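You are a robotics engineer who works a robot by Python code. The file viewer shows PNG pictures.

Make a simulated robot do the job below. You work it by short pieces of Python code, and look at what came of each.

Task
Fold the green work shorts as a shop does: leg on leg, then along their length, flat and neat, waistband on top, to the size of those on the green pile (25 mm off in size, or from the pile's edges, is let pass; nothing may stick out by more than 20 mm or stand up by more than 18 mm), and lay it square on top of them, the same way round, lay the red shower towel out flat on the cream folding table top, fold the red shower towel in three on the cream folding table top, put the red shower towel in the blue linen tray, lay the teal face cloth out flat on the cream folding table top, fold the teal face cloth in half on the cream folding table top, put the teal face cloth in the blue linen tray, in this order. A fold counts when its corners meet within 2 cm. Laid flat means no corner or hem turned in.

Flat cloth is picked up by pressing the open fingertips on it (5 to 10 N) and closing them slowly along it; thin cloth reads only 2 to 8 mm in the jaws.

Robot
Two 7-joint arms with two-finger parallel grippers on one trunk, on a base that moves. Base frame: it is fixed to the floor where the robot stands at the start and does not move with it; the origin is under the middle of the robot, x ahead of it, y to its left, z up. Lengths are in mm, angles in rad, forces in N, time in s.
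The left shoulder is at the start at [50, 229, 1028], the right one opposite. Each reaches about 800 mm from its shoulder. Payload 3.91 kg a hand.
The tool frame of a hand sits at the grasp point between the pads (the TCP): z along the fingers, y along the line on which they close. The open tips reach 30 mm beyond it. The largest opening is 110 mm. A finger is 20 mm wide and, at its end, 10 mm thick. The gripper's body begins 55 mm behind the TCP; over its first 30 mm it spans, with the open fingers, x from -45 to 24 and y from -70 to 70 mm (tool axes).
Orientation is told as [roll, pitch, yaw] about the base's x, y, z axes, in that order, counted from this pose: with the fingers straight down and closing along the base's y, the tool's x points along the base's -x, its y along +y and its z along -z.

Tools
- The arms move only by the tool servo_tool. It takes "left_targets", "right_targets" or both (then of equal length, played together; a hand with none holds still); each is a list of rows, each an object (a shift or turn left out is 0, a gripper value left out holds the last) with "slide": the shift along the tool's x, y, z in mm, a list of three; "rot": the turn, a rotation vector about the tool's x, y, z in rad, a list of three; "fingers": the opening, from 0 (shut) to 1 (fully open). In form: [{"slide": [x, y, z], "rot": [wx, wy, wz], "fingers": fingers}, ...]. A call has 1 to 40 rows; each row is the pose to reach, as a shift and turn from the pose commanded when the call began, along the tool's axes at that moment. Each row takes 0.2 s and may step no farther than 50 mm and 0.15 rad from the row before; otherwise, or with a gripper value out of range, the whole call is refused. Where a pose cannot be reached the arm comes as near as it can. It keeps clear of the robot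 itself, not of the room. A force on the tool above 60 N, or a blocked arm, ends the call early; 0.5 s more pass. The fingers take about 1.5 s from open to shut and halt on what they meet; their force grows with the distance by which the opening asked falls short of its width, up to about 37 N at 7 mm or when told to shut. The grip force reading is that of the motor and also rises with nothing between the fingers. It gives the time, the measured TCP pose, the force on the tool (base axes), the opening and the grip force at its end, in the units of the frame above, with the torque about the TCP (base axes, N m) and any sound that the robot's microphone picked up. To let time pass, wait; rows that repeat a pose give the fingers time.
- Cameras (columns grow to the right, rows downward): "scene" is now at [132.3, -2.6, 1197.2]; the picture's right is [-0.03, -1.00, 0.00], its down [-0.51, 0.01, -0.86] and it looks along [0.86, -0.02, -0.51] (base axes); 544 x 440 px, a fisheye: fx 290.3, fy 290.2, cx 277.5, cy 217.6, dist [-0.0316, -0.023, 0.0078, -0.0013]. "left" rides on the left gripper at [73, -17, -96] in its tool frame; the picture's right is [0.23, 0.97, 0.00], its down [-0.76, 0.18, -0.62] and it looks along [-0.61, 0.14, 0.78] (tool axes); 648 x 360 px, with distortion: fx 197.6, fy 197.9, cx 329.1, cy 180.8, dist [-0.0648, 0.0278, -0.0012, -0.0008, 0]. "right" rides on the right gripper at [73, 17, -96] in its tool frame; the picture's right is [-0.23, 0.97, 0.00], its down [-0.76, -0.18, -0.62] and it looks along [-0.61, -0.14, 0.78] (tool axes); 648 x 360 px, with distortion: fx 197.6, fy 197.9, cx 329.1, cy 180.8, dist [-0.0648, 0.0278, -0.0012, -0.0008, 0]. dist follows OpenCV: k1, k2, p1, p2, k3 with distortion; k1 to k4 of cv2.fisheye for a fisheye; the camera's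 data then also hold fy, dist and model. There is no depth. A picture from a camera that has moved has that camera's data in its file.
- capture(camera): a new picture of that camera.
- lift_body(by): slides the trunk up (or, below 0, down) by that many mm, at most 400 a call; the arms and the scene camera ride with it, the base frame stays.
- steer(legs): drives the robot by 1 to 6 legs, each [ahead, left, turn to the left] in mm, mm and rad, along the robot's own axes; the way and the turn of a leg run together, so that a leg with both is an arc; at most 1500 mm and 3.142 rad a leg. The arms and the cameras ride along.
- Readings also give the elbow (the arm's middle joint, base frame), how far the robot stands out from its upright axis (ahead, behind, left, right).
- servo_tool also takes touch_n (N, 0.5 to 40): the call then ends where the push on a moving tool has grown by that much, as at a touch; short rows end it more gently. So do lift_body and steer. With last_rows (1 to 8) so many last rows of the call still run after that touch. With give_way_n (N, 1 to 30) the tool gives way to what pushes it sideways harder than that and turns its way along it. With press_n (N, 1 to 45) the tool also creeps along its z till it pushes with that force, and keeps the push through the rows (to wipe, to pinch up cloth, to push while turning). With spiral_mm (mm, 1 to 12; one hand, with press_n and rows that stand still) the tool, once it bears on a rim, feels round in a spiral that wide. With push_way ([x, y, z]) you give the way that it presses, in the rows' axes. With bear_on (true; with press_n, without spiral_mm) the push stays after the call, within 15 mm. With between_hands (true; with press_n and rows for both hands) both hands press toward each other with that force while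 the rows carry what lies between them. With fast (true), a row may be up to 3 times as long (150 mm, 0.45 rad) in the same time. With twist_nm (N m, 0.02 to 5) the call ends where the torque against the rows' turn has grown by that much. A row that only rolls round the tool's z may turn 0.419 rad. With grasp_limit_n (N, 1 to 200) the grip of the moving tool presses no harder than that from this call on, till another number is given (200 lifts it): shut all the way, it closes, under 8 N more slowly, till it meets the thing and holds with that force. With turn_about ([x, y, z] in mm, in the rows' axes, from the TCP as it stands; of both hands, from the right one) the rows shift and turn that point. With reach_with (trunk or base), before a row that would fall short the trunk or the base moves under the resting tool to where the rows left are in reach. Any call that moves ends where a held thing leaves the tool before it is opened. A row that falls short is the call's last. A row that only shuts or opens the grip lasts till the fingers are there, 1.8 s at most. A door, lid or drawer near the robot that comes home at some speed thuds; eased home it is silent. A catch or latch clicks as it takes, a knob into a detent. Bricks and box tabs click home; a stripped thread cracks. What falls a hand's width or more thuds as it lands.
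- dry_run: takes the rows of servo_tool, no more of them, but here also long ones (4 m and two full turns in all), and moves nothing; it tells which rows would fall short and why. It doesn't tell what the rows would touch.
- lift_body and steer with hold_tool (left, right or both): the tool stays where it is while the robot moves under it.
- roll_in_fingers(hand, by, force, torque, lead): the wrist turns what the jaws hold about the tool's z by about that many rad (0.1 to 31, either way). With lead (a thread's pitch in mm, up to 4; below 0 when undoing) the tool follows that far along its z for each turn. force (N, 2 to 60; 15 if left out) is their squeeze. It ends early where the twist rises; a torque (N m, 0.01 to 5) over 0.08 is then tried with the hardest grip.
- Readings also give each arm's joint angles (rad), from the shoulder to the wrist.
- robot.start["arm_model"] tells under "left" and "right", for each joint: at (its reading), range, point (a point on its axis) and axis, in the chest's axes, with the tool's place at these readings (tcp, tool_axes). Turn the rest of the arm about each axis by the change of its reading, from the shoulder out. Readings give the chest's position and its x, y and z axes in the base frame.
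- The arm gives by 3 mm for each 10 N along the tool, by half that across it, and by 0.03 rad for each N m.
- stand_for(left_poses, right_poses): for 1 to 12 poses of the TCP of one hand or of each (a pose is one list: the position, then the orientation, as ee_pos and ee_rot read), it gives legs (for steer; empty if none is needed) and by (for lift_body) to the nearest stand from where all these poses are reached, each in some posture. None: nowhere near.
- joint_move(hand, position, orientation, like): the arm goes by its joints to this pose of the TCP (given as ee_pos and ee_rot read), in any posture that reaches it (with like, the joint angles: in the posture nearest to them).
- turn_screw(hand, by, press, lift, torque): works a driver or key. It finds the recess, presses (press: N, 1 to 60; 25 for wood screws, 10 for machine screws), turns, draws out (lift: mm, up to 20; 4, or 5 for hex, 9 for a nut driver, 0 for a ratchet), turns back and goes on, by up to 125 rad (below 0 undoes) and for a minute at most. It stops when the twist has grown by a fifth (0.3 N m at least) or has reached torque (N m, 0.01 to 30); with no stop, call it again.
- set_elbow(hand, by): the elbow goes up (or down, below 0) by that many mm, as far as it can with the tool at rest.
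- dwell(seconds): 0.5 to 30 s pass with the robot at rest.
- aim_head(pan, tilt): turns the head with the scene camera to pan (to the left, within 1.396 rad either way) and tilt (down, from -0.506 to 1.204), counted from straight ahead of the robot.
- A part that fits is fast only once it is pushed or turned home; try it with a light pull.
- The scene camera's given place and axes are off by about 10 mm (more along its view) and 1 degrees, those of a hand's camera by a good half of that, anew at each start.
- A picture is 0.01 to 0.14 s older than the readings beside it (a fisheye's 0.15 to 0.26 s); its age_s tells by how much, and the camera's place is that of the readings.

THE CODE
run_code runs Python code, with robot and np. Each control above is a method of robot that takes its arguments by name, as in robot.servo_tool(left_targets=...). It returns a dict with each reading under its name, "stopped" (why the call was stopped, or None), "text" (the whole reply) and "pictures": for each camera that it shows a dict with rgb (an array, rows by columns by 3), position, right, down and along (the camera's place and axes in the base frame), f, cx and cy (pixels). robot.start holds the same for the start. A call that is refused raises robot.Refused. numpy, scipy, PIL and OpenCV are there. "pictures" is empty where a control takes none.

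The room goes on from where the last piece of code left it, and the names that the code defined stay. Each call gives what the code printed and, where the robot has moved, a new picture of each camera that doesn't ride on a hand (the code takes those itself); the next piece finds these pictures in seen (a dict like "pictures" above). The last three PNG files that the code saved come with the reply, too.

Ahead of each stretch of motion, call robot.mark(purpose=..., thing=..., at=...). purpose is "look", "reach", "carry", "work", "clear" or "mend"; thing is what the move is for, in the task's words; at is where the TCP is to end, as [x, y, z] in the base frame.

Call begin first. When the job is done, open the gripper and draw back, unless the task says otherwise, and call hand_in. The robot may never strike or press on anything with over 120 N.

Request:
begin()

```text
The code runs in /workdir/runs/start0.
time: 0.0
left_ee_pos: [440.5, 183.9, 1067.6]
left_ee_rot: [-0.004, 0.003, -0.005]
left_force: [0.0, 0.0, 0.0]
left_ft_torque: [0.0, 0.0, 0.0]
left_gripper_width: 110.0
left_gripper_force: 0.0
left_joint angles: [2.365, 0.642, -1.95, 1.592, 2.194, -1.696, 0.862]
left_elbow: [237.0, 399.9, 1208.1]
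right_ee_pos: [332.4, -120.0, 1062.6]
right_ee_rot: [0.007, -0.002, -0.007]
right_force: [0.0, 0.0, 0.0]
right_ft_torque: [0.0, 0.0, 0.0]
right_gripper_width: 110.0
right_gripper_force: 0.2
right_joint angles: [2.321, 0.66, -1.663, 1.948, -0.883, 1.689, -1.831]
right_elbow: [240.0, -403.0, 1203.0]
trunk travel left (down, up): [-248.0, 255.0]
robot x, y, heading: [1.4, -0.4, 0.002]
stands out: [490.0, 300.0, 470.0, 460.0]
chest position: [0.2, 0.1, 1028.4]
chest axes: [[1.0, 0.0, 0.0], [0.0, 1.0, 0.0], [0.0, 0.0, 1.0]]
head pan, tilt: [-0.024, 0.539]
at 0 s; pictures: scene
```

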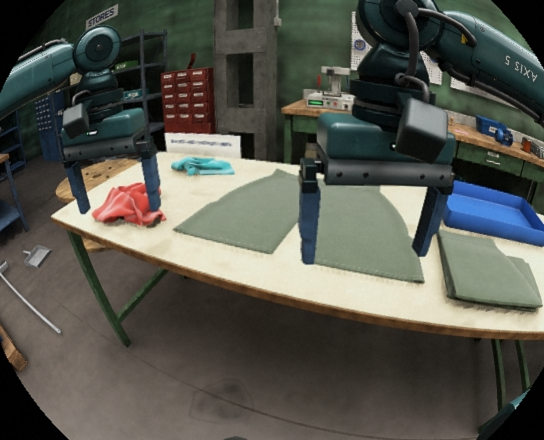

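```python
import cv2, os, json
from PIL import Image
print(robot.start.keys())
for k,v in robot.start.items():
    if k not in('pictures','text'): print(k, v)
p=robot.start['pictures']['scene']
print({k:v for k,v in p.items() if k!='rgb'})
def save(pic,name,scale=2):
    im=pic['rgb'] if isinstance(pic,dict) else pic
    im=cv2.resize(im,None,fx=scale,fy=scale,interpolation=cv2.INTER_CUBIC)
    Image.fromarray(im).save(name)
S0=robot.capture(camera='scene'); print(S0.keys())
L0=robot.capture(camera='left')['pictures']['left']
R0=robot.capture(camera='right')['pictures']['right']
S0=S0['pictures']['scene']
for P in (L0,R0): print({k:v for k,v in P.items() if k!='rgb'})
save(S0,'s.png',3);save(L0,'l.png');save(R0,'r.png')
```

```text
dict_keys(['stopped', 'text', 'time', 'left_ee_pos', 'left_ee_rot', 'left_force', 'left_ft_torque', 'left_gripper_width', 'left_gripper_force', 'left_joint angles', 'left_elbow', 'right_ee_pos', 'right_ee_rot', 'right_force', 'right_ft_torque', 'right_gripper_width', 'right_gripper_force', 'right_joint angles', 'right_elbow', 'trunk travel left (down, up)', 'robot x, y, heading', 'stands out', 'chest position', 'chest axes', 'head pan, tilt', 'pictures', 'arm_model'])
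stopped None
time 0.0
left_ee_pos [440.5, 183.9, 1067.6]
left_ee_rot [-0.004, 0.003, -0.005]
left_force [0.0, 0.0, 0.0]
left_ft_torque [0.0, 0.0, 0.0]
left_gripper_width 110.0
left_gripper_force 0.0
left_joint angles [2.365, 0.642, -1.95, 1.592, 2.194, -1.696, 0.862]
left_elbow [237.0, 399.9, 1208.1]
right_ee_pos [332.4, -120.0, 1062.6]
right_ee_rot [0.007, -0.002, -0.007]
right_force [0.0, 0.0, 0.0]
right_ft_torque [0.0, 0.0, 0.0]
right_gripper_width 110.0
right_gripper_force 0.2
right_joint angles [2.321, 0.66, -1.663, 1.948, -0.883, 1.689, -1.831]
right_elbow [240.0, -403.0, 1203.0]
trunk travel left (down, up) [-248.0, 255.0]
robot x, y, heading [1.4, -0.4, 0.002]
stands out [490.0, 300.0, 470.0, 460.0]
chest position [0.2, 0.1, 1028.4]
chest axes [[1.0, 0.0, 0.0], [0.0, 1.0, 0.0], [0.0, 0.0, 1.0]]
head pan, tilt [-0.024, 0.539]
arm_model {'left': {'at': [2.36527, 0.64158, -1.94953, 1.59122, 2.1937, -1.69698, 0.86254], 'range': [[-1.15192, 2.96706], [-0.40143, 2.56563], [-2.56563, 2.56563], [0.03491, 2.51327], [-2.86234, 2.86234], [-2.00713, 2.00713], [-3.00197, 3.00197]], 'point': [[50.0, 164.6, 0.0], [50.0, 229.0, 0.0], [102.2, 284.7, 53.2], [237.1, 399.6, 180.0], [310.2, 338.7, 203.5], [441.1, 184.4, 229.2], [440.9, 184.2, 174.2]], 'axis': [[0.0, -1.0, 0.0], [-0.7135, 0.0, 0.7007], [-0.5614, -0.5984, -0.5716], [0.5079, 0.2962, -0.8089], [-0.6418, 0.7564, -0.126], [-0.763, -0.6464, 0.0055], [0.0042, 0.0036, 1.0]], 'slides': [False, False, False, False, False, False, False], 'tcp': [440.3, 183.7, 39.2], 'tool_axes': [[-1.0, 0.0054, 0.0042], [0.0054, 1.0, -0.0036], [-0.0042, -0.0036, -1.0]]}, 'right': {'at': [2.32076, 0.65886, -1.66365, 1.94814, -0.88383, 1.6893, -1.82998], 'range': [[-1.15192, 2.96706], [-0.40143, 2.56563], [-2.56563, 2.56563], [0.03491, 2.51327], [-2.86234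, 2.86234], [-2.00713, 2.00713], [-3.00197, 3.00197]], 'point': [[50.0, -164.6, 0.0], [50.0, -229.0, 0.0], [103.8, -285.9, 50.1], [239.5, -403.0, 174.0], [279.0, -316.7, 198.6], [332.1, -121.4, 224.0], [332.2, -121.0, 169.0]], 'axis': [[0.0, -1.0, 0.0], [0.6816, 0.0, -0.7317], [0.5785, -0.6122, 0.539], [-0.6372, 0.0733, 0.7672], [0.2602, 0.9575, 0.1246], [-0.965, 0.2622, 0.0001], [0.0016, 0.0063, -1.0]], 'slides': [False, False, False, False, False, False, False], 'tcp': [332.4, -120.2, 34.0], 'tool_axes': [[-1.0, 0.0061, -0.0015], [0.0061, 1.0, 0.0063], [0.0016, 0.0063, -1.0]]}}
{'position': array([ 132.3,   -2.6, 1197.2]), 'right': array([-0.0253, -0.9997,  0.    ]), 'down': array([-0.5137,  0.013 , -0.8579]), 'along': array([ 0.8576, -0.0217, -0.5138]), 'f': 290.3, 'cx': 277.5, 'cy': 217.6, 'fy': 290.2, 'dist': array([-0.0316, -0.023 ,  0.0078, -0.0013]), 'model': 'fisheye', 'age_s': 0.181}
dict_keys(['stopped', 'text', 'taken', 'pictures'])
{'position': array([ 368.6,  167.3, 1163.3]), 'right': array([-0.2214,  0.9751, -0.0035]), 'down': array([0.7641, 0.1757, 0.6207]), 'along': array([ 0.606 ,  0.1347, -0.784 ]), 'f': 197.6, 'cx': 329.1, 'cy': 180.8, 'fy': 197.9, 'dist': array([-0.0648,  0.0278, -0.0012, -0.0008,  0.    ]), 'model': 'radial', 'age_s': 0.079}
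{'position': array([ 259.7, -103.6, 1157.4]), 'right': array([0.2338, 0.9723, 0.0062]), 'down': array([ 0.7581, -0.1863,  0.6249]), 'along': array([ 0.6087, -0.1414, -0.7807]), 'f': 197.6, 'cx': 329.1, 'cy': 180.8, 'fy': 197.9, 'dist': array([-0.0648,  0.0278, -0.0012, -0.0008,  0.    ]), 'model': 'radial', 'age_s': 0.066}
at 0 s; pictures: s.png, l.png, r.png
```

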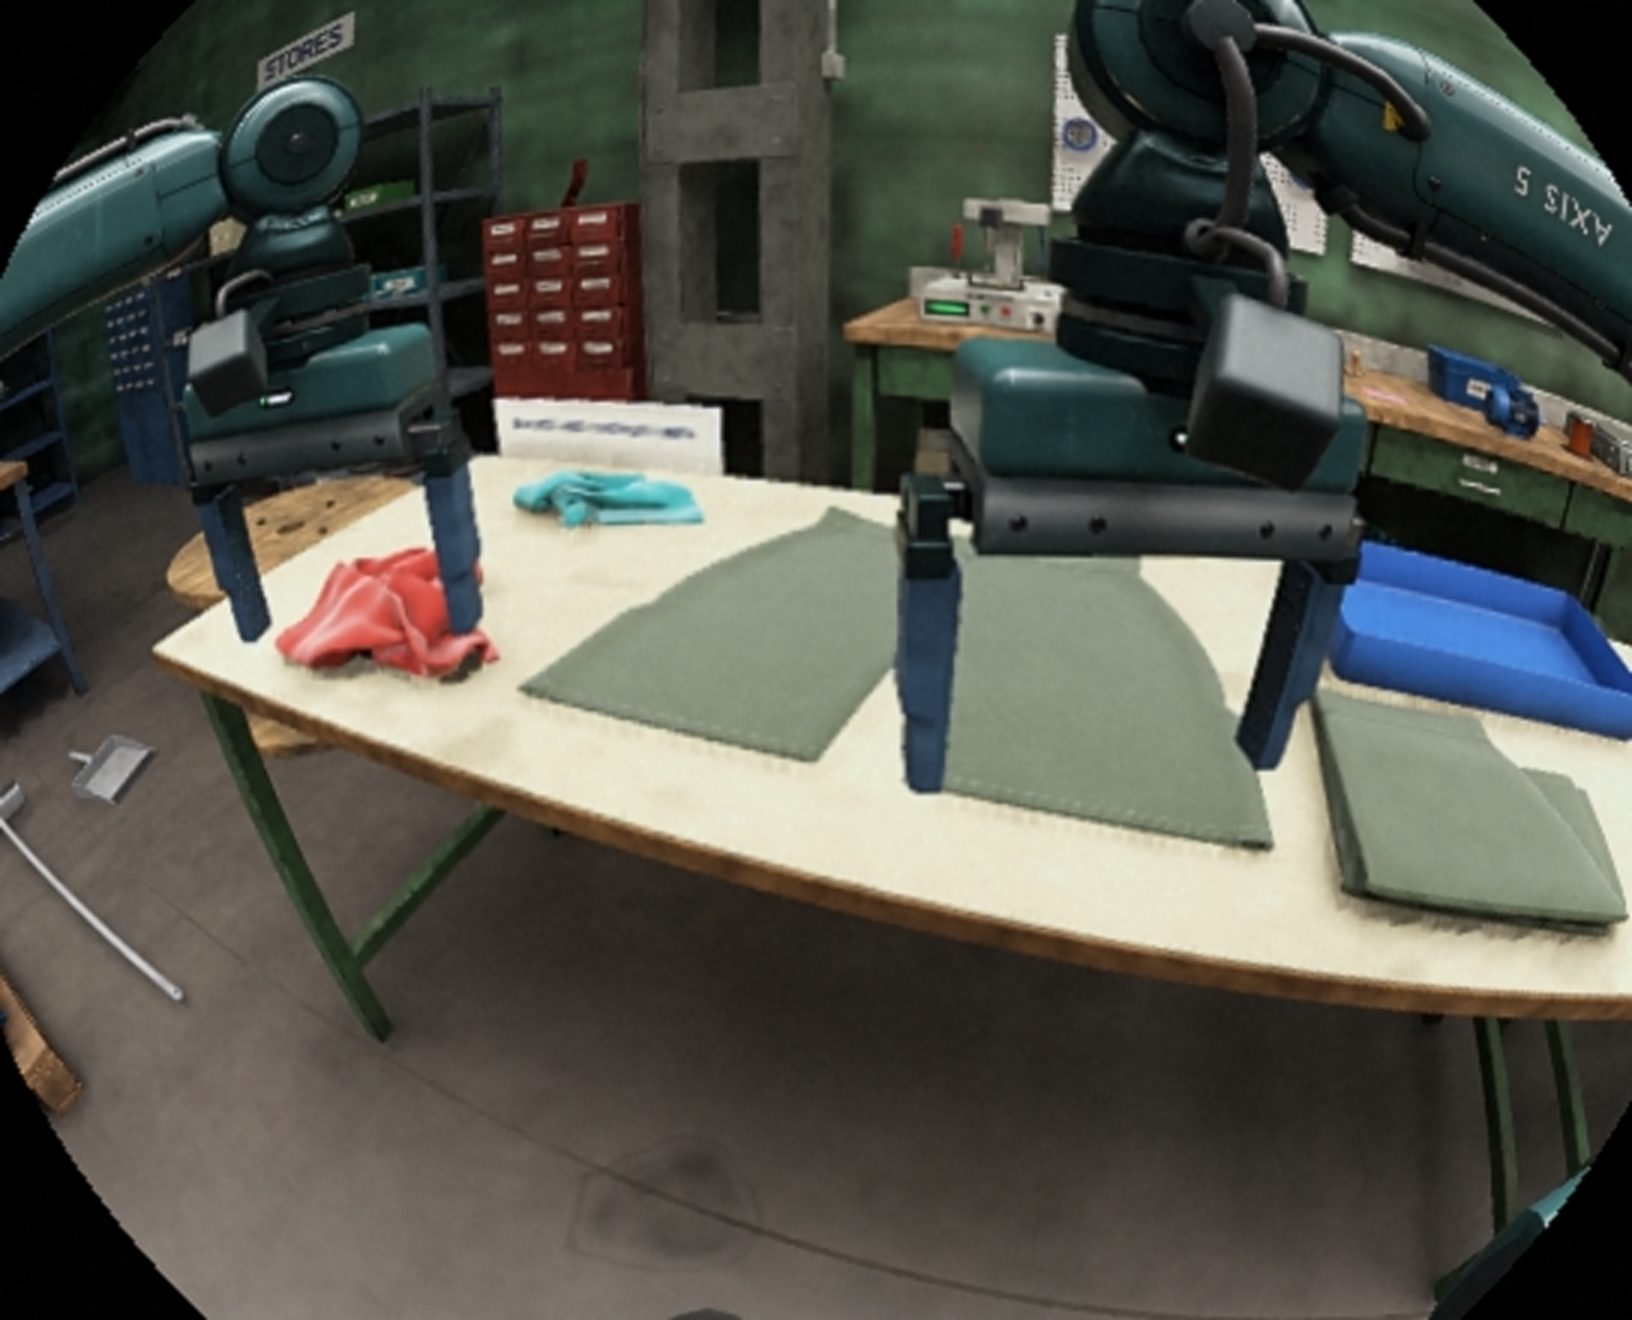

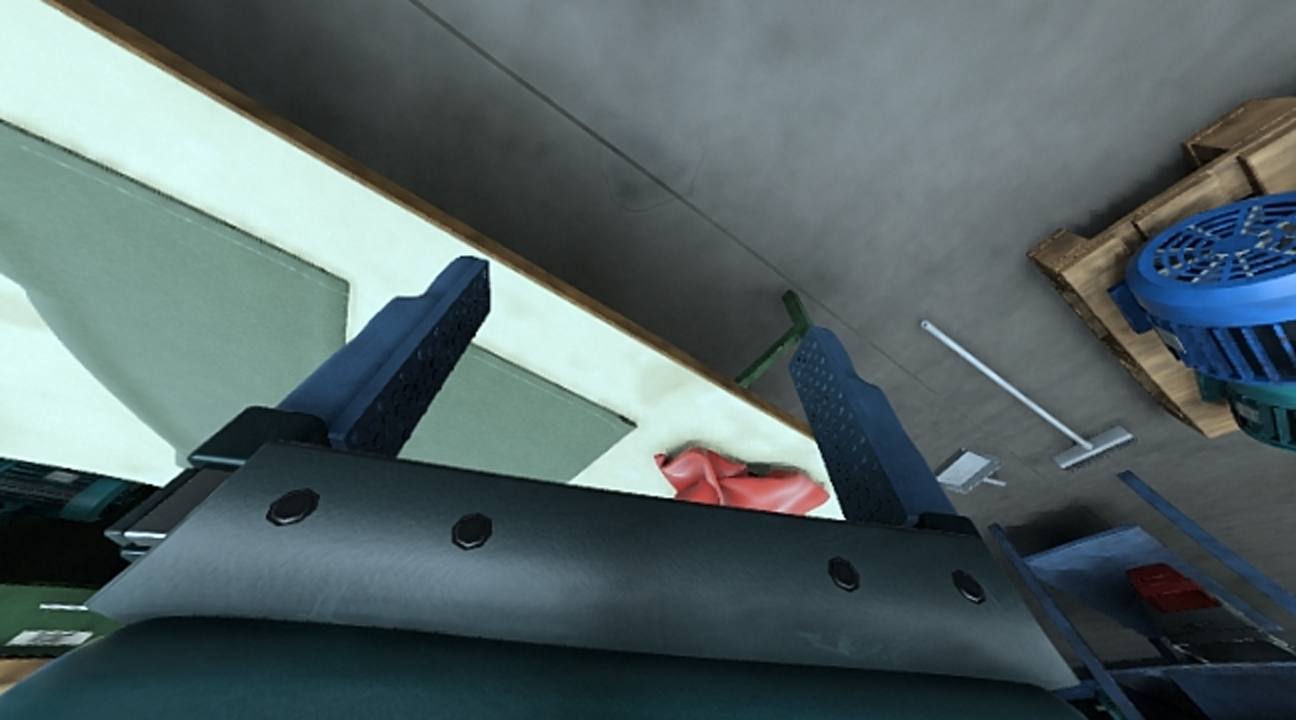

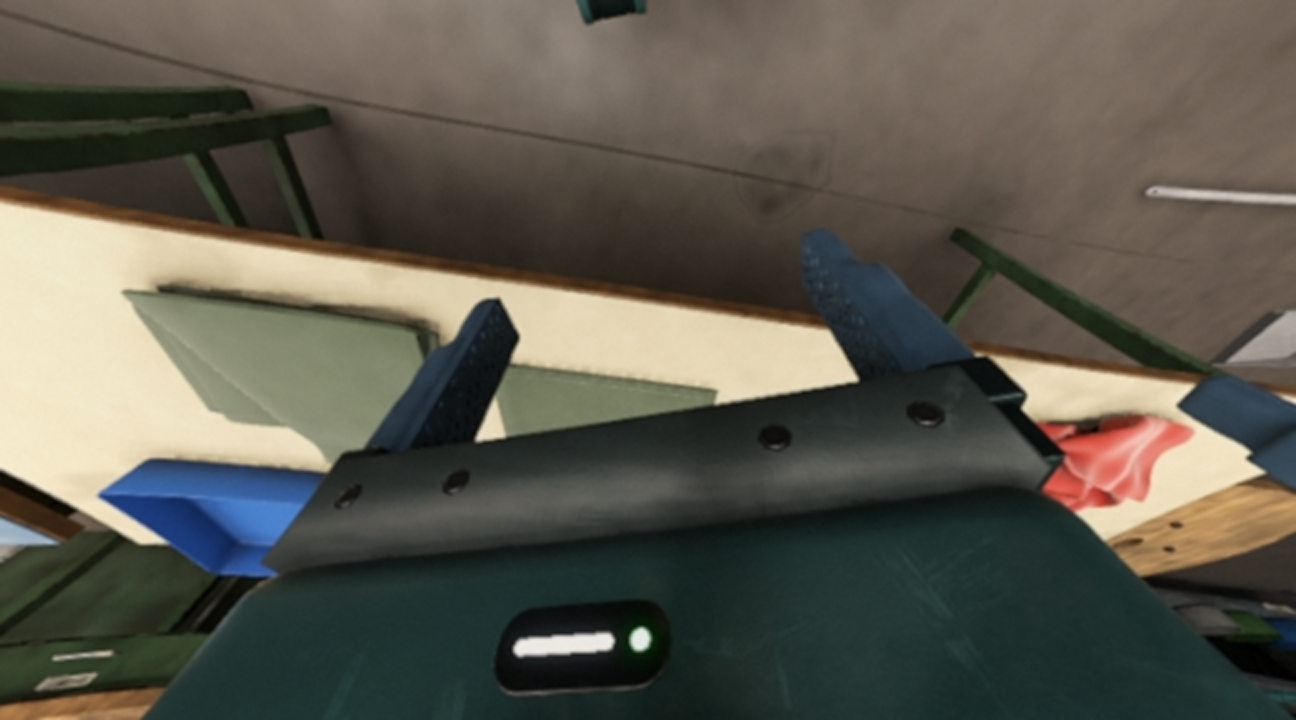

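```python
from scipy.spatial.transform import Rotation as Rot
def Kof(P): return np.array([[P['f'],0,P['cx']],[0,P['fy'],P['cy']],[0,0,1.]])
def Rof(P): return np.array([P['right'],P['down'],P['along']])
def ray(P,uv):
    uv=np.array(uv,float).reshape(-1,1,2)
    if P['model']=='fisheye': n=cv2.fisheye.undistortPoints(uv,Kof(P),np.array(P['dist'],float).reshape(4,1))
    else: n=cv2.undistortPointsIter(uv,Kof(P),np.array(P['dist'],float),None,None,(3,100,1e-9))
    n=n.reshape(-1,2); d=np.c_[n,np.ones(len(n))]@Rof(P)
    return d/np.linalg.norm(d,axis=1,keepdims=True)
def proj(P,X):
    X=np.array(X,float).reshape(-1,3); c=(X-P['position'])@Rof(P).T
    if P['model']=='fisheye':
        r=np.hypot(c[:,0],c[:,1])+1e-9; th=np.arctan2(r,c[:,2]); k=P['dist']
        td=th*(1+k[0]*th**2+k[1]*th**4+k[2]*th**6+k[3]*th**8)
        u=c[:,0]/r*td; v=c[:,1]/r*td
        bad=th>1.4
    else:
        z=np.maximum(c[:,2],1e-3); x=c[:,0]/z;y=c[:,1]/z;k=P['dist'];r2=x*x+y*y
        s=1+k[0]*r2+k[1]*r2**2+k[4]*r2**3
        u=x*s+2*k[2]*x*y+k[3]*(r2+2*x*x); v=y*s+k[2]*(r2+2*y*y)+2*k[3]*x*y
        bad=(c[:,2]<1)|(r2>5)
    o=np.c_[u*P['f']+P['cx'],v*P['fy']+P['cy']]; o[bad]=-1000
    return o
def onz(P,uv,z):
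    d=ray(P,uv); t=(z-P['position'][2])/d[:,2]
    return P['position']+d*t[:,None]
def tri(obs):
    A=np.zeros((3,3));b=np.zeros(3);L=[]
    for P,uv in obs:
        d=ray(P,uv)[0];M=np.eye(3)-np.outer(d,d);A+=M;b+=M@P['position'];L.append((M,P['position']))
    X=np.linalg.solve(A,b)
    return X.round(1),[round(float(np.linalg.norm(M@(X-p))),1) for M,p in L]
def px(u,v,s): return ((u+.5)/s-.5,(v+.5)/s-.5)
print(tri([(S0,px(520,688,3)),(L0,px(637,425,2))]))
print(tri([(S0,px(1272,848,3)),(R0,px(497,365,2))]))
print(tri([(L0,px(349,281,2)),(R0,px(717,391,2))]))
print(tri([(S0,px(278,645,3)),(L0,px(829,497,2)),(R0,px(1193,432,2))]))
print(tri([(S0,px(1626,917,3)),(R0,px(123,292,2))]))
print(tri([(S0,px(385,1040,3)),(L0,px(788,292,2)),(R0,px(955,232,2))]))
```

```text
(array([697.6, 224.8, 843.3]), [13.8, 13.8])
(array([ 445.9, -279.7,  878. ]), [16.8, 16.8])
(array([ 617.6, -110.8,  789.7]), [5.8, 5.8])
(array([941.9, 648.2, 738.2]), [19.0, 14.8, 4.2])
(array([ 296.5, -451.6,  930. ]), [9.6, 9.6])
(array([ 939.9,  791.2, -121.6]), [32.2, 12.7, 21.3])
at 0 s; pictures: none, as the robot has not moved
```

```python
from PIL import ImageDraw
def ortho(P,z,x0,x1,y0,y1,res=1.0,grid=100,name=None,marks=None):
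    # picture: up = +x, left = +y
    xs=np.arange(x1,x0,-res); ys=np.arange(y1,y0,-res)
    Y,X=np.meshgrid(ys,xs)
    uv=proj(P,np.c_[X.ravel(),Y.ravel(),np.full(X.size,z)]).reshape(X.shape+(2,)).astype(np.float32)
    im=cv2.remap(P['rgb'],uv[...,0],uv[...,1],cv2.INTER_CUBIC)
    if name is None: return im
    I=Image.fromarray(im);D=ImageDraw.Draw(I,'RGBA')
    if grid:
        for x in range(int(np.ceil(x0/grid))*grid,int(x1),grid):
            v=(x1-x)/res;D.line([(0,v),(I.width,v)],fill=(0,0,255,70));D.text((2,v),str(x),fill=(255,0,255,255))
        for y in range(int(np.ceil(y0/grid))*grid,int(y1),grid):
            u=(y1-y)/res;D.line([(u,0),(u,I.height)],fill=(0,0,255,70));D.text((u+2,2),str(y),fill=(255,0,255,255))
    for m in (marks or []):
        u=(y1-m[1])/res;v=(x1-m[0])/res;D.ellipse([u-3,v-3,u+3,v+3],outline=(255,0,0,255))
    I.save(name);return im
ortho(S0,800,200,1500,-1000,1000,1.4,name='s.png');
ortho(L0,800,200,1500,-1000,1000,1.4,name='l.png');
ortho(R0,800,200,1500,-1000,1000,1.4,name='r.png');
```

```text
at 0 s; pictures: s.png, l.png, r.png
```

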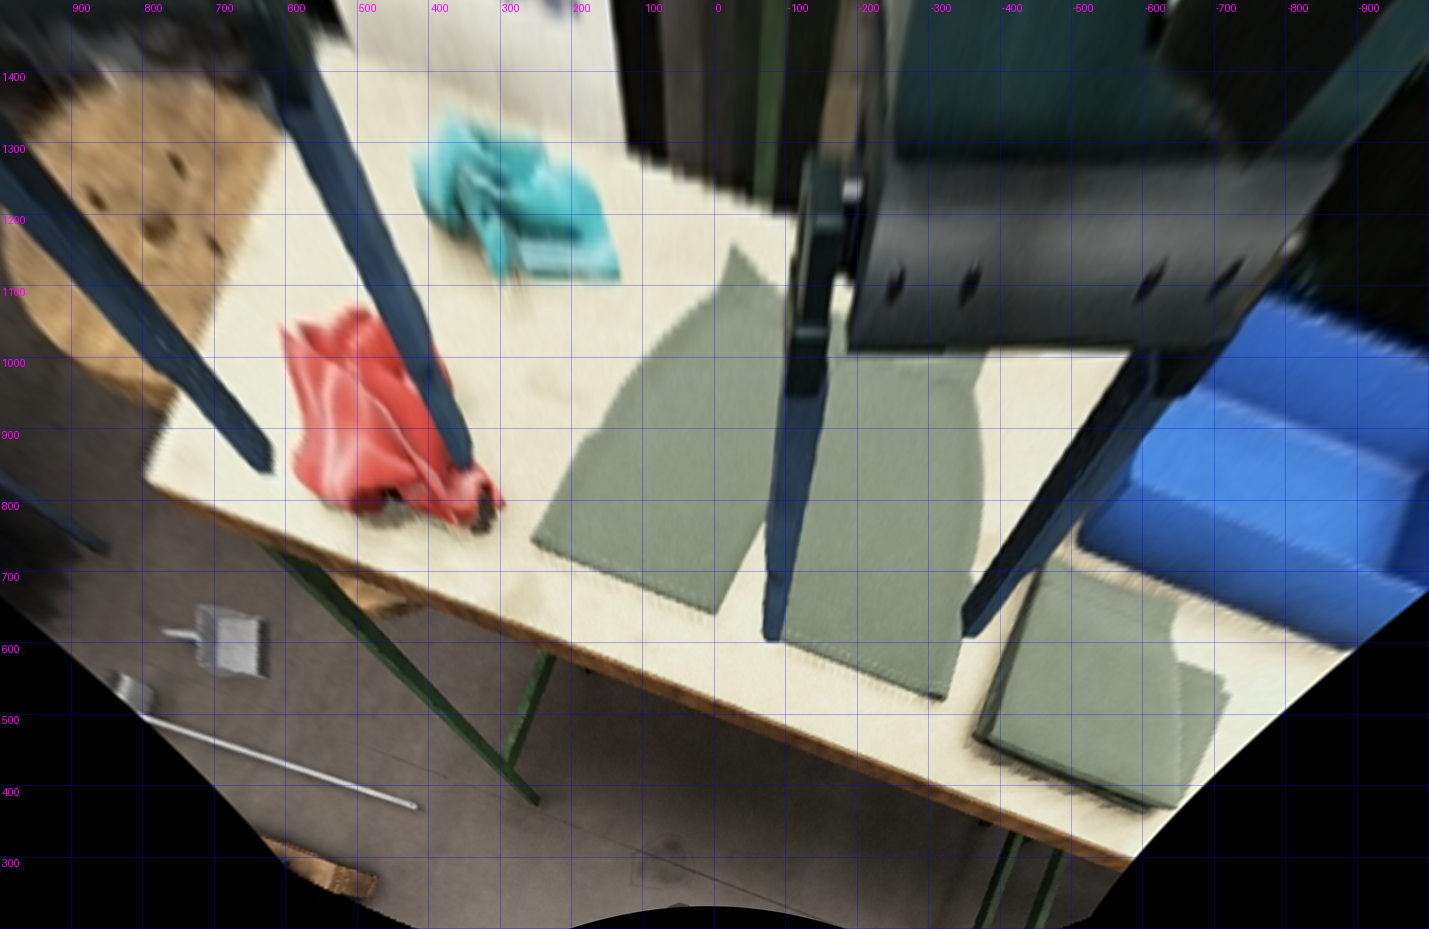

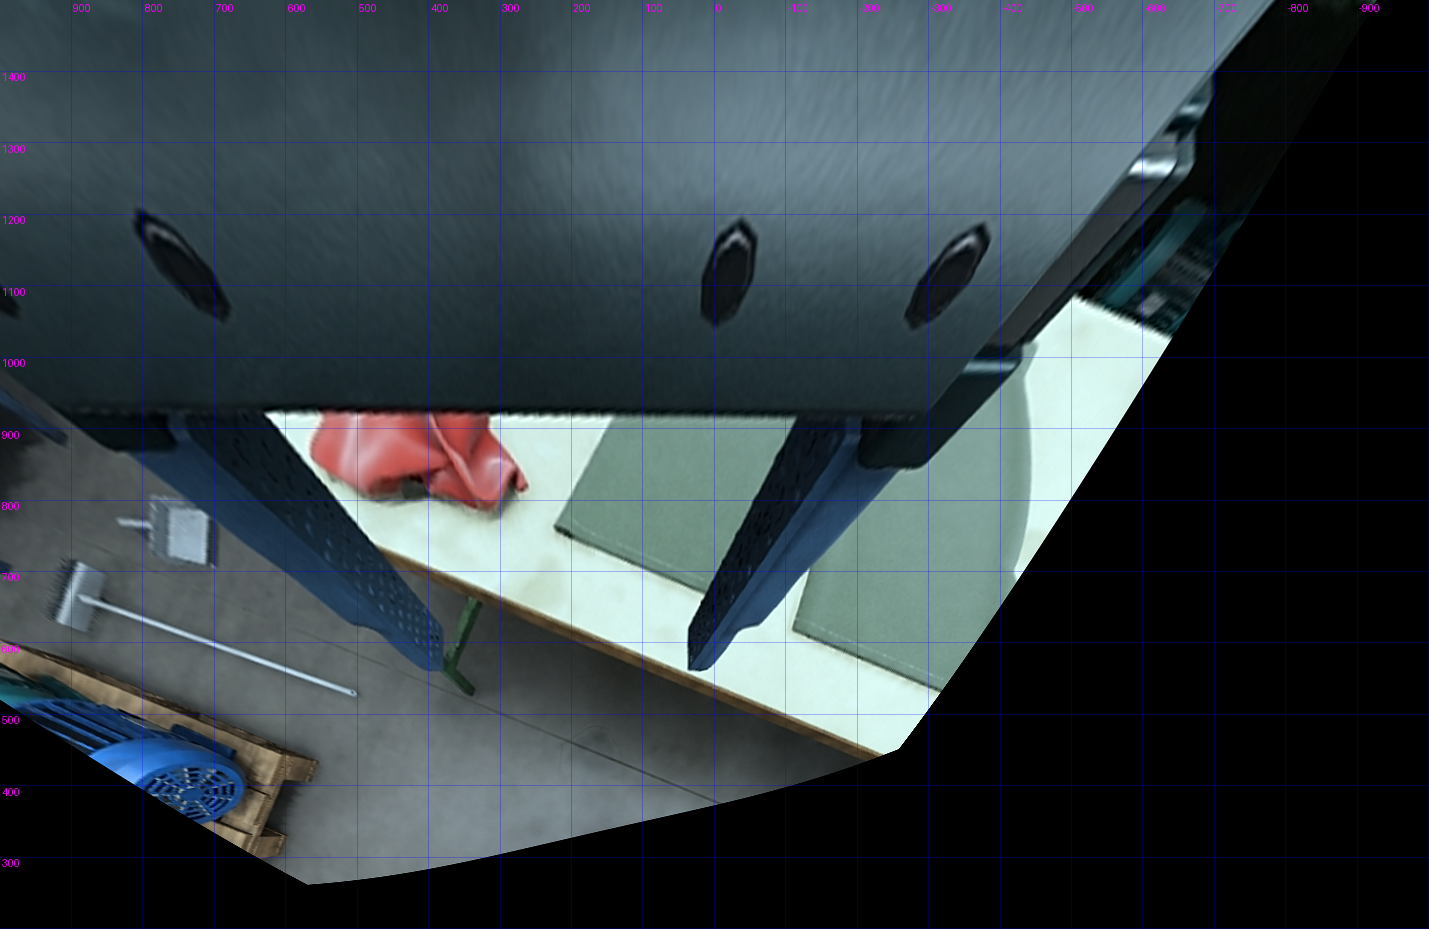

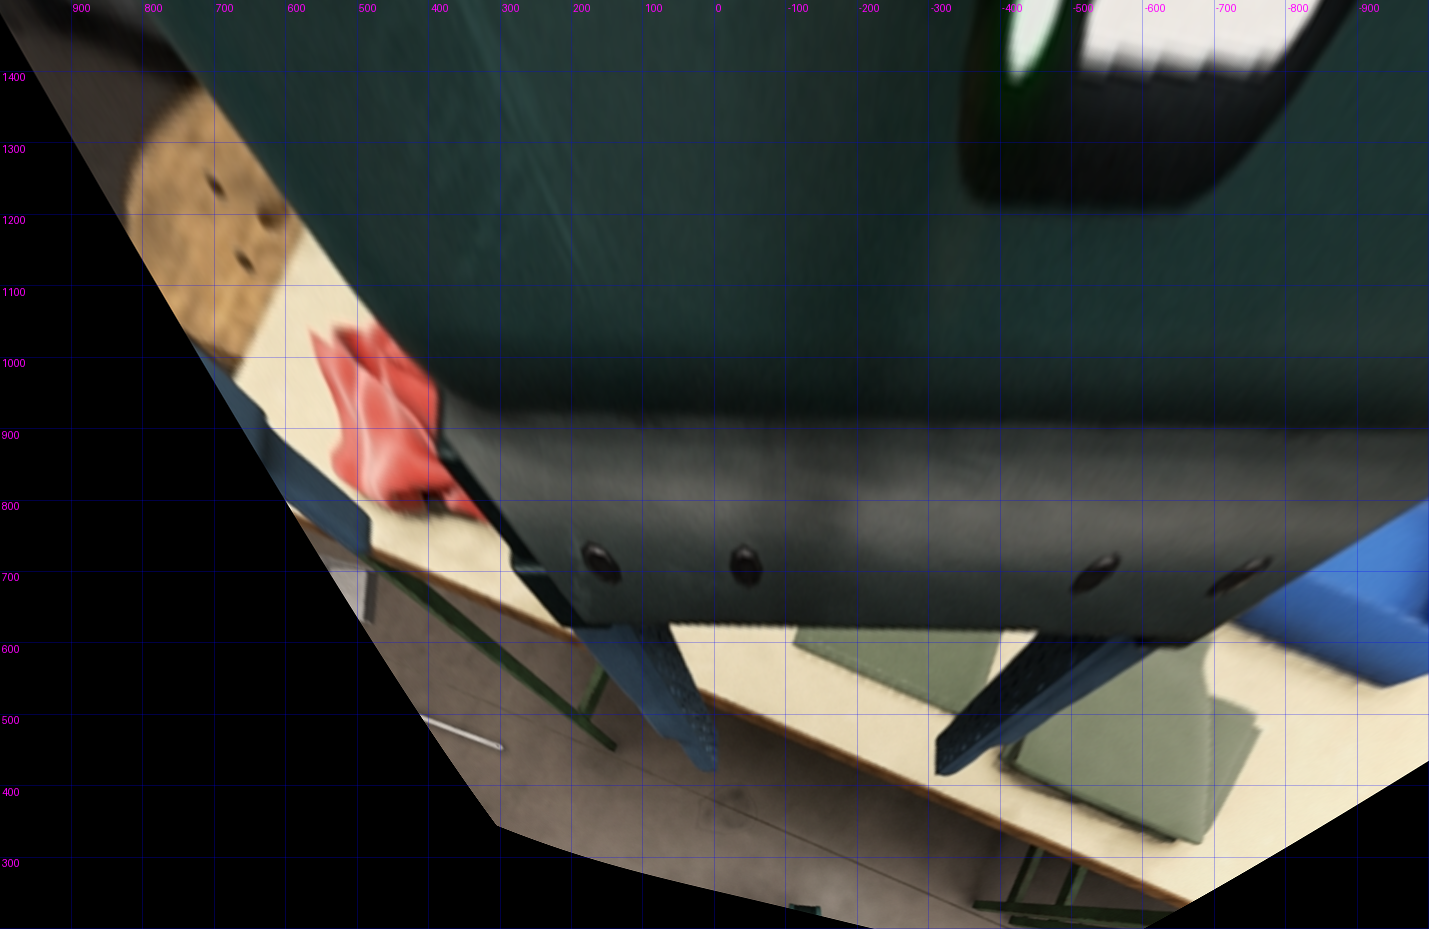

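```python
robot.mark(purpose='look',thing='cream folding table and green pile',at=[332,-120,1063])
r=robot.aim_head(pan=-0.39,tilt=1.0)
print(r['text'])
S1=robot.capture(camera='scene')['pictures']['scene']
print({k:v for k,v in S1.items() if k!='rgb'})
save(S1,'s.png',3)
```

```text
time: 1.3
left_ee_pos: [440.5, 183.9, 1067.6]
left_ee_rot: [-0.004, 0.003, -0.005]
left_force: [0.0, 0.0, 0.0]
left_ft_torque: [0.0, 0.0, 0.0]
left_gripper_width: 110.0
left_gripper_force: 0.1
left_joint angles: [2.365, 0.642, -1.95, 1.592, 2.194, -1.696, 0.862]
left_elbow: [237.0, 399.9, 1208.1]
right_ee_pos: [332.4, -120.0, 1062.6]
right_ee_rot: [0.007, -0.002, -0.005]
right_force: [-0.1, 0.0, 0.0]
right_ft_torque: [-0.01, -0.01, 0.0]
right_gripper_width: 110.0
right_gripper_force: 0.1
right_joint angles: [2.321, 0.658, -1.663, 1.948, -0.883, 1.689, -1.831]
right_elbow: [240.0, -403.0, 1203.0]
trunk travel left (down, up): [-248.0, 255.0]
robot x, y, heading: [1.4, -0.4, 0.002]
stands out: [490.0, 300.0, 470.0, 460.0]
chest position: [0.2, 0.1, 1028.4]
chest axes: [[1.0, 0.0, 0.0], [0.0, 1.0, 0.0], [0.0, 0.0, 1.0]]
head pan, tilt: [-0.389, 1.0]
{'position': array([ 101.3,  -29.5, 1154.8]), 'right': array([-0.3798, -0.9251,  0.    ]), 'down': array([-0.7787,  0.3196, -0.5399]), 'along': array([ 0.4995, -0.205 , -0.8417]), 'f': 290.3, 'cx': 277.5, 'cy': 217.6, 'fy': 290.2, 'dist': array([-0.0316, -0.023 ,  0.0078, -0.0013]), 'model': 'fisheye', 'age_s': 0.187}
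at 1 s; pictures: scene, s.png
```

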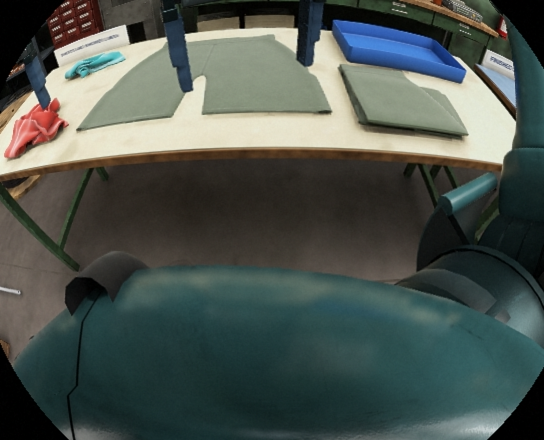

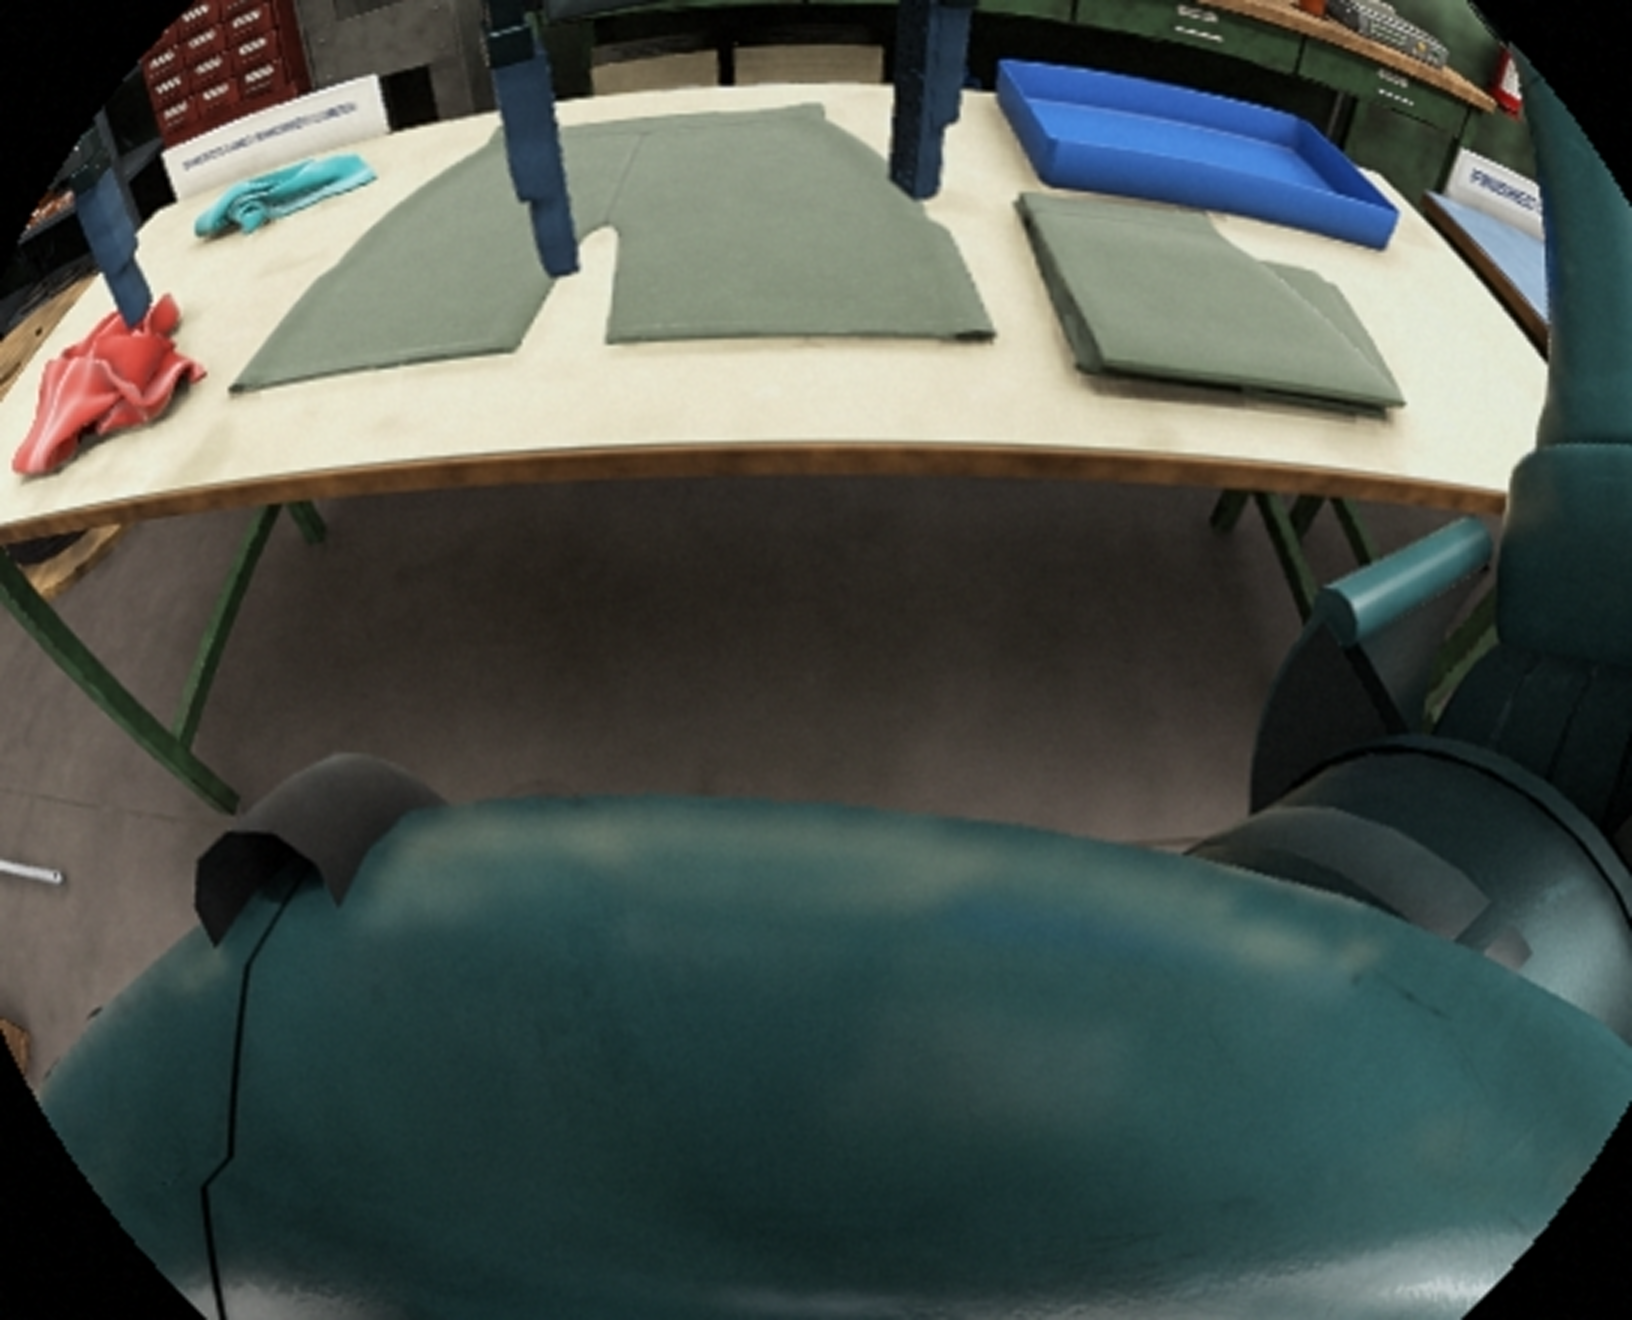

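```python
TH=-0.395
def Rz(a): return Rot.from_rotvec([0,0,a]).as_matrix()
T0=np.zeros(3)
def t2b(p): return np.array(p,float)@Rz(TH).T+T0
def b2t(p): return (np.array(p,float)-T0)@Rz(TH)
def orthoT(P,z,x0,x1,y0,y1,res=1.0,grid=100,name=None,marks=None,lines=None):
    Q=dict(P); Q['position']=b2t(P['position'])
    for k in('right','down','along'): Q[k]=np.array(P[k])@Rz(TH)
    return ortho(Q,z,x0,x1,y0,y1,res,grid,name,marks)
orthoT(S1,800,350,1300,-900,1150,1.3,name='s.png');
R00=np.diag([-1.,1,-1])
def rpy2R(r): return Rot.from_euler('xyz',r).as_matrix()@R00
def R2rpy(R): return Rot.from_matrix(R@R00).as_euler('xyz')
st=r
def row(p0,R0,p,R,f=None):
    d={'slide':[float(v) for v in R0.T@(np.array(p)-p0)],'rot':[float(v) for v in Rot.from_matrix(R0.T@R).as_rotvec()]}
    if f is not None: d['fingers']=float(f)
    return d
p0=np.array(st['right_ee_pos']);Rr=rpy2R(st['right_ee_rot'])
rows=[row(p0,Rr,[400,-50,750],Rr)]+[row(p0,Rr,[x,-50,750],Rr) for x in range(340,60,-20)]
d=robot.dry_run(right_targets=rows);print(d)
```

```text
{'stopped': None, 'text': "right hand would fall short: row 8, 9, 10, 11, 12, 13, 14, 15 (row 8: the arm would meet the robot's body; short by 8.0 mm and 0.0 rad; no clear posture reaches the last pose from here; it does with the base -200.0 mm ahead and 0.0 to the left; with reach_with the robot looks for a place from which the rows are in reach)", 'right hand would fall short': "row 8, 9, 10, 11, 12, 13, 14, 15 (row 8: the arm would meet the robot's body; short by 8.0 mm and 0.0 rad; no clear posture reaches the last pose from here; it does with the base -200.0 mm ahead and 0.0 to the left; with reach_with the robot looks for a place from which the rows are in reach)", 'pictures': {}}
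at 1 s; pictures: scene, s.png
```

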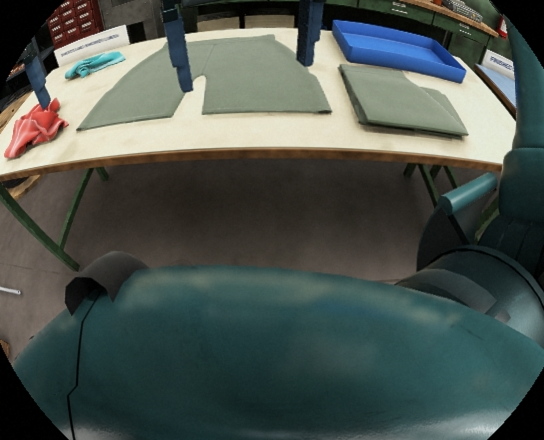

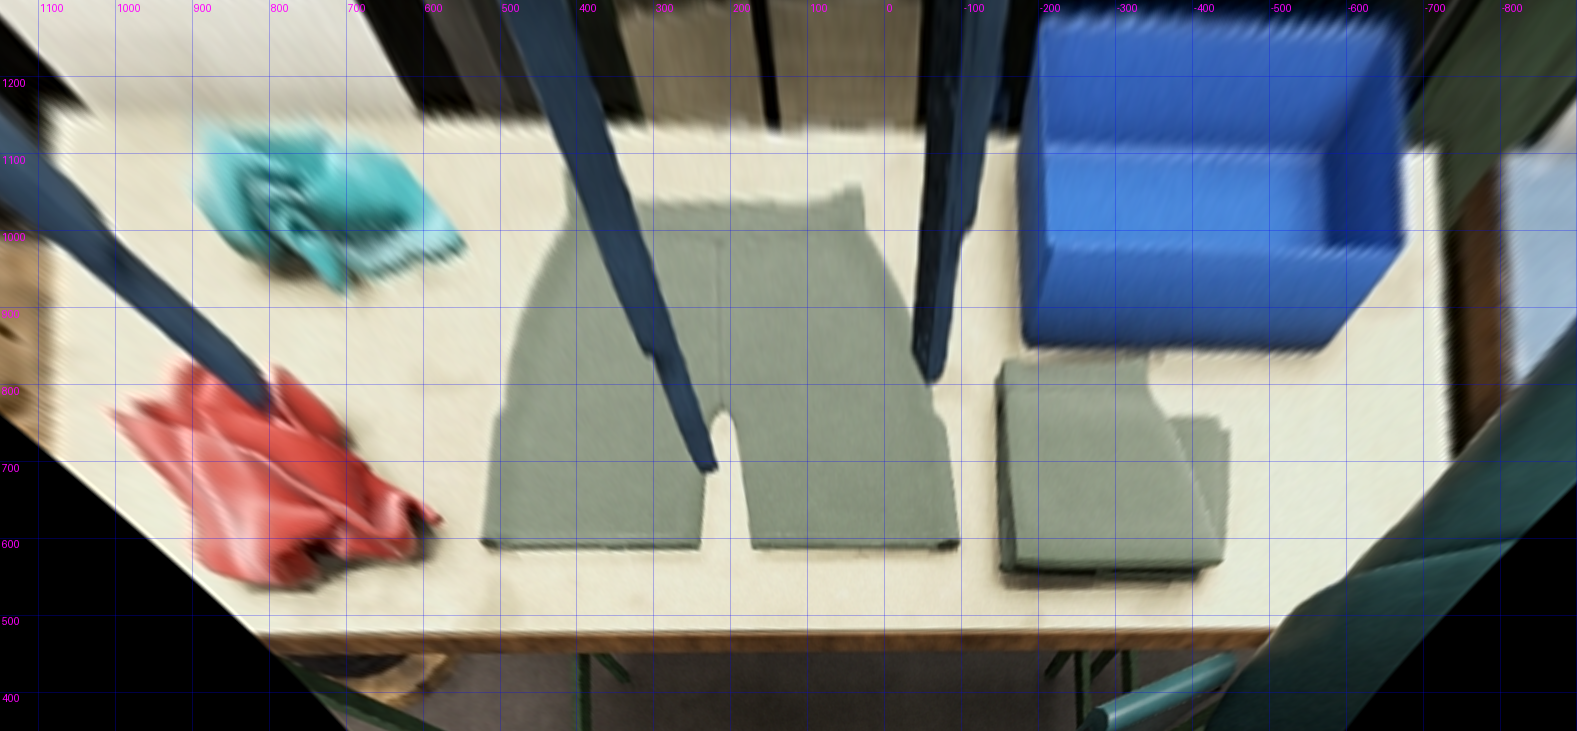

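```python
import re
print(onz(R0,[(292,10),(322,5)],0),onz(R0,[(292,10),(322,5)],200))
def probe(z,R,y=-30,xs=range(380,20,-10),pre=None):
    rows=[row(p0,Rr,[420,y,z],R)]+[row(p0,Rr,[x,y,z],R) for x in xs]
    try: d=robot.dry_run(right_targets=rows)
    except Exception as e: return str(e)
    t=d['text'];m=re.search(r'\(row (\d+): ([^;]*); ([^;]*)',t)
    if not m: return t
    i=int(m.group(1));return ([420]+list(xs))[i-1],m.group(2),m.group(3)
for z in (900,800,700,600,500,400):
    print(z,'down',probe(z,rpy2R([0,0,0])))
    print(z,'back45',probe(z,rpy2R([0,0.8,0])))
    print(z,'back45 yaw',probe(z,Rz(-0.6)@rpy2R([0,1.1,0])))
```

```text
[[ 163.0524183  -244.89950476    0.        ]
 [ 178.35755587 -108.6920797     0.        ]] [[ 179.75322731 -220.48279407  200.        ]
 [ 192.41362018 -107.8121627   200.        ]]
900 down (230, "the arm would meet the robot's body", 'short by 11.0 mm and 0.0 rad')
900 back45 (150, "the arm would meet the robot's body", 'short by 7.0 mm and 0.0 rad')
900 back45 yaw (180, "the arm would meet the robot's body", 'short by 10.0 mm and 0.0 rad')
800 down (220, "the arm would meet the robot's body", 'short by 9.0 mm and 0.0 rad')
800 back45 (130, "the arm would meet the robot's body", 'short by 4.0 mm and 0.0 rad')
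800 back45 yaw (160, "the arm would meet the robot's body", 'short by 6.0 mm and 0.0 rad')
700 down (200, "the arm would meet the robot's body", 'short by 5.0 mm and 0.0 rad')
700 back45 (120, "the arm would meet the robot's body", 'short by 12.0 mm and 0.0 rad')
700 back45 yaw (160, "the arm would meet the robot's body", 'short by 6.0 mm and 0.0 rad')
600 down (220, "the arm would meet the robot's body", 'short by 5.0 mm and 0.0 rad')
600 back45 (420, 'the arm is stretched', 'short by 8.0 mm and 0.017 rad')
600 back45 yaw (420, 'the arm is stretched', 'short by 11.0 mm and 0.035 rad')
500 down (250, "the arm would meet the robot's body", 'short by 10.0 mm and 0.0 rad')
500 back45 (420, 'the arm is stretched', 'short by 64.0 mm and 0.087 rad')
500 back45 yaw (420, 'the arm is stretched', 'short by 73.0 mm and 0.157 rad')
400 down (310, "the arm would meet the robot's body", 'short by 6.0 mm and 0.0 rad')
400 back45 (420, 'the arm is stretched', 'short by 130.0 mm and 0.157 rad')
400 back45 yaw (420, 'the arm is stretched', 'short by 142.0 mm and 0.262 rad')
at 1 s; pictures: scene
```

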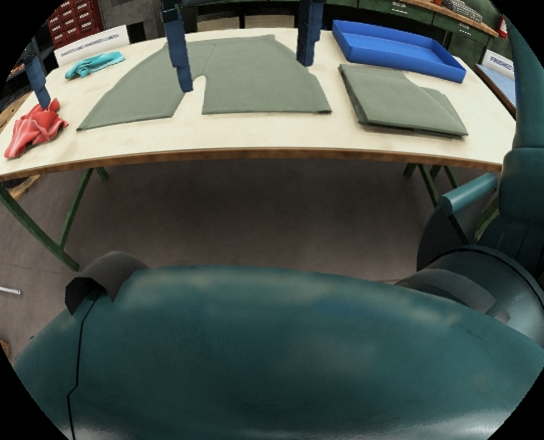

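```python
def finger_boxes(s,hand):
    p=np.array(s[hand+'_ee_pos']);R=rpy2R(s[hand+'_ee_rot']);w=s[hand+'_gripper_width']/2
    out=[]
    for sg in(-1,1):
        c=np.array([[x,sg*(w+y),z] for z in(30,0) for x,y in((-10,0),(10,0),(10,10),(-10,10))])
        out.append(c@R.T+p)
    return out
def crop_overlay(P,boxes,half=30,sc=8):
    tiles=[]
    for b in boxes:
        uv=proj(P,b);c=uv[:4].mean(0).round().astype(int)
        M=np.array([[sc,0,-(c[0]-half)*sc],[0,sc,-(c[1]-half)*sc]],float)
        im=cv2.warpAffine(P['rgb'],M,(2*half*sc,2*half*sc),flags=cv2.INTER_CUBIC)
        q=((uv-(c-half))*sc).round().astype(int)
        for i in range(4):
            cv2.line(im,tuple(map(int,q[i])),tuple(map(int,q[(i+1)%4])),(255,0,0),1)
            cv2.line(im,tuple(map(int,q[i])),tuple(map(int,q[i+4])),(255,255,0),1)
        tiles.append(im)
    return np.hstack(tiles)
s0=robot.start
B=finger_boxes(s0,'left')+finger_boxes(s0,'right')
im=np.vstack([crop_overlay(S0,B,25),crop_overlay(S1,B,25),np.hstack([crop_overlay(L0,B[:2],25),crop_overlay(R0,B[2:],25)])])
Image.fromarray(im).save('s.png')
```

```text
at 1 s; pictures: s.png
```

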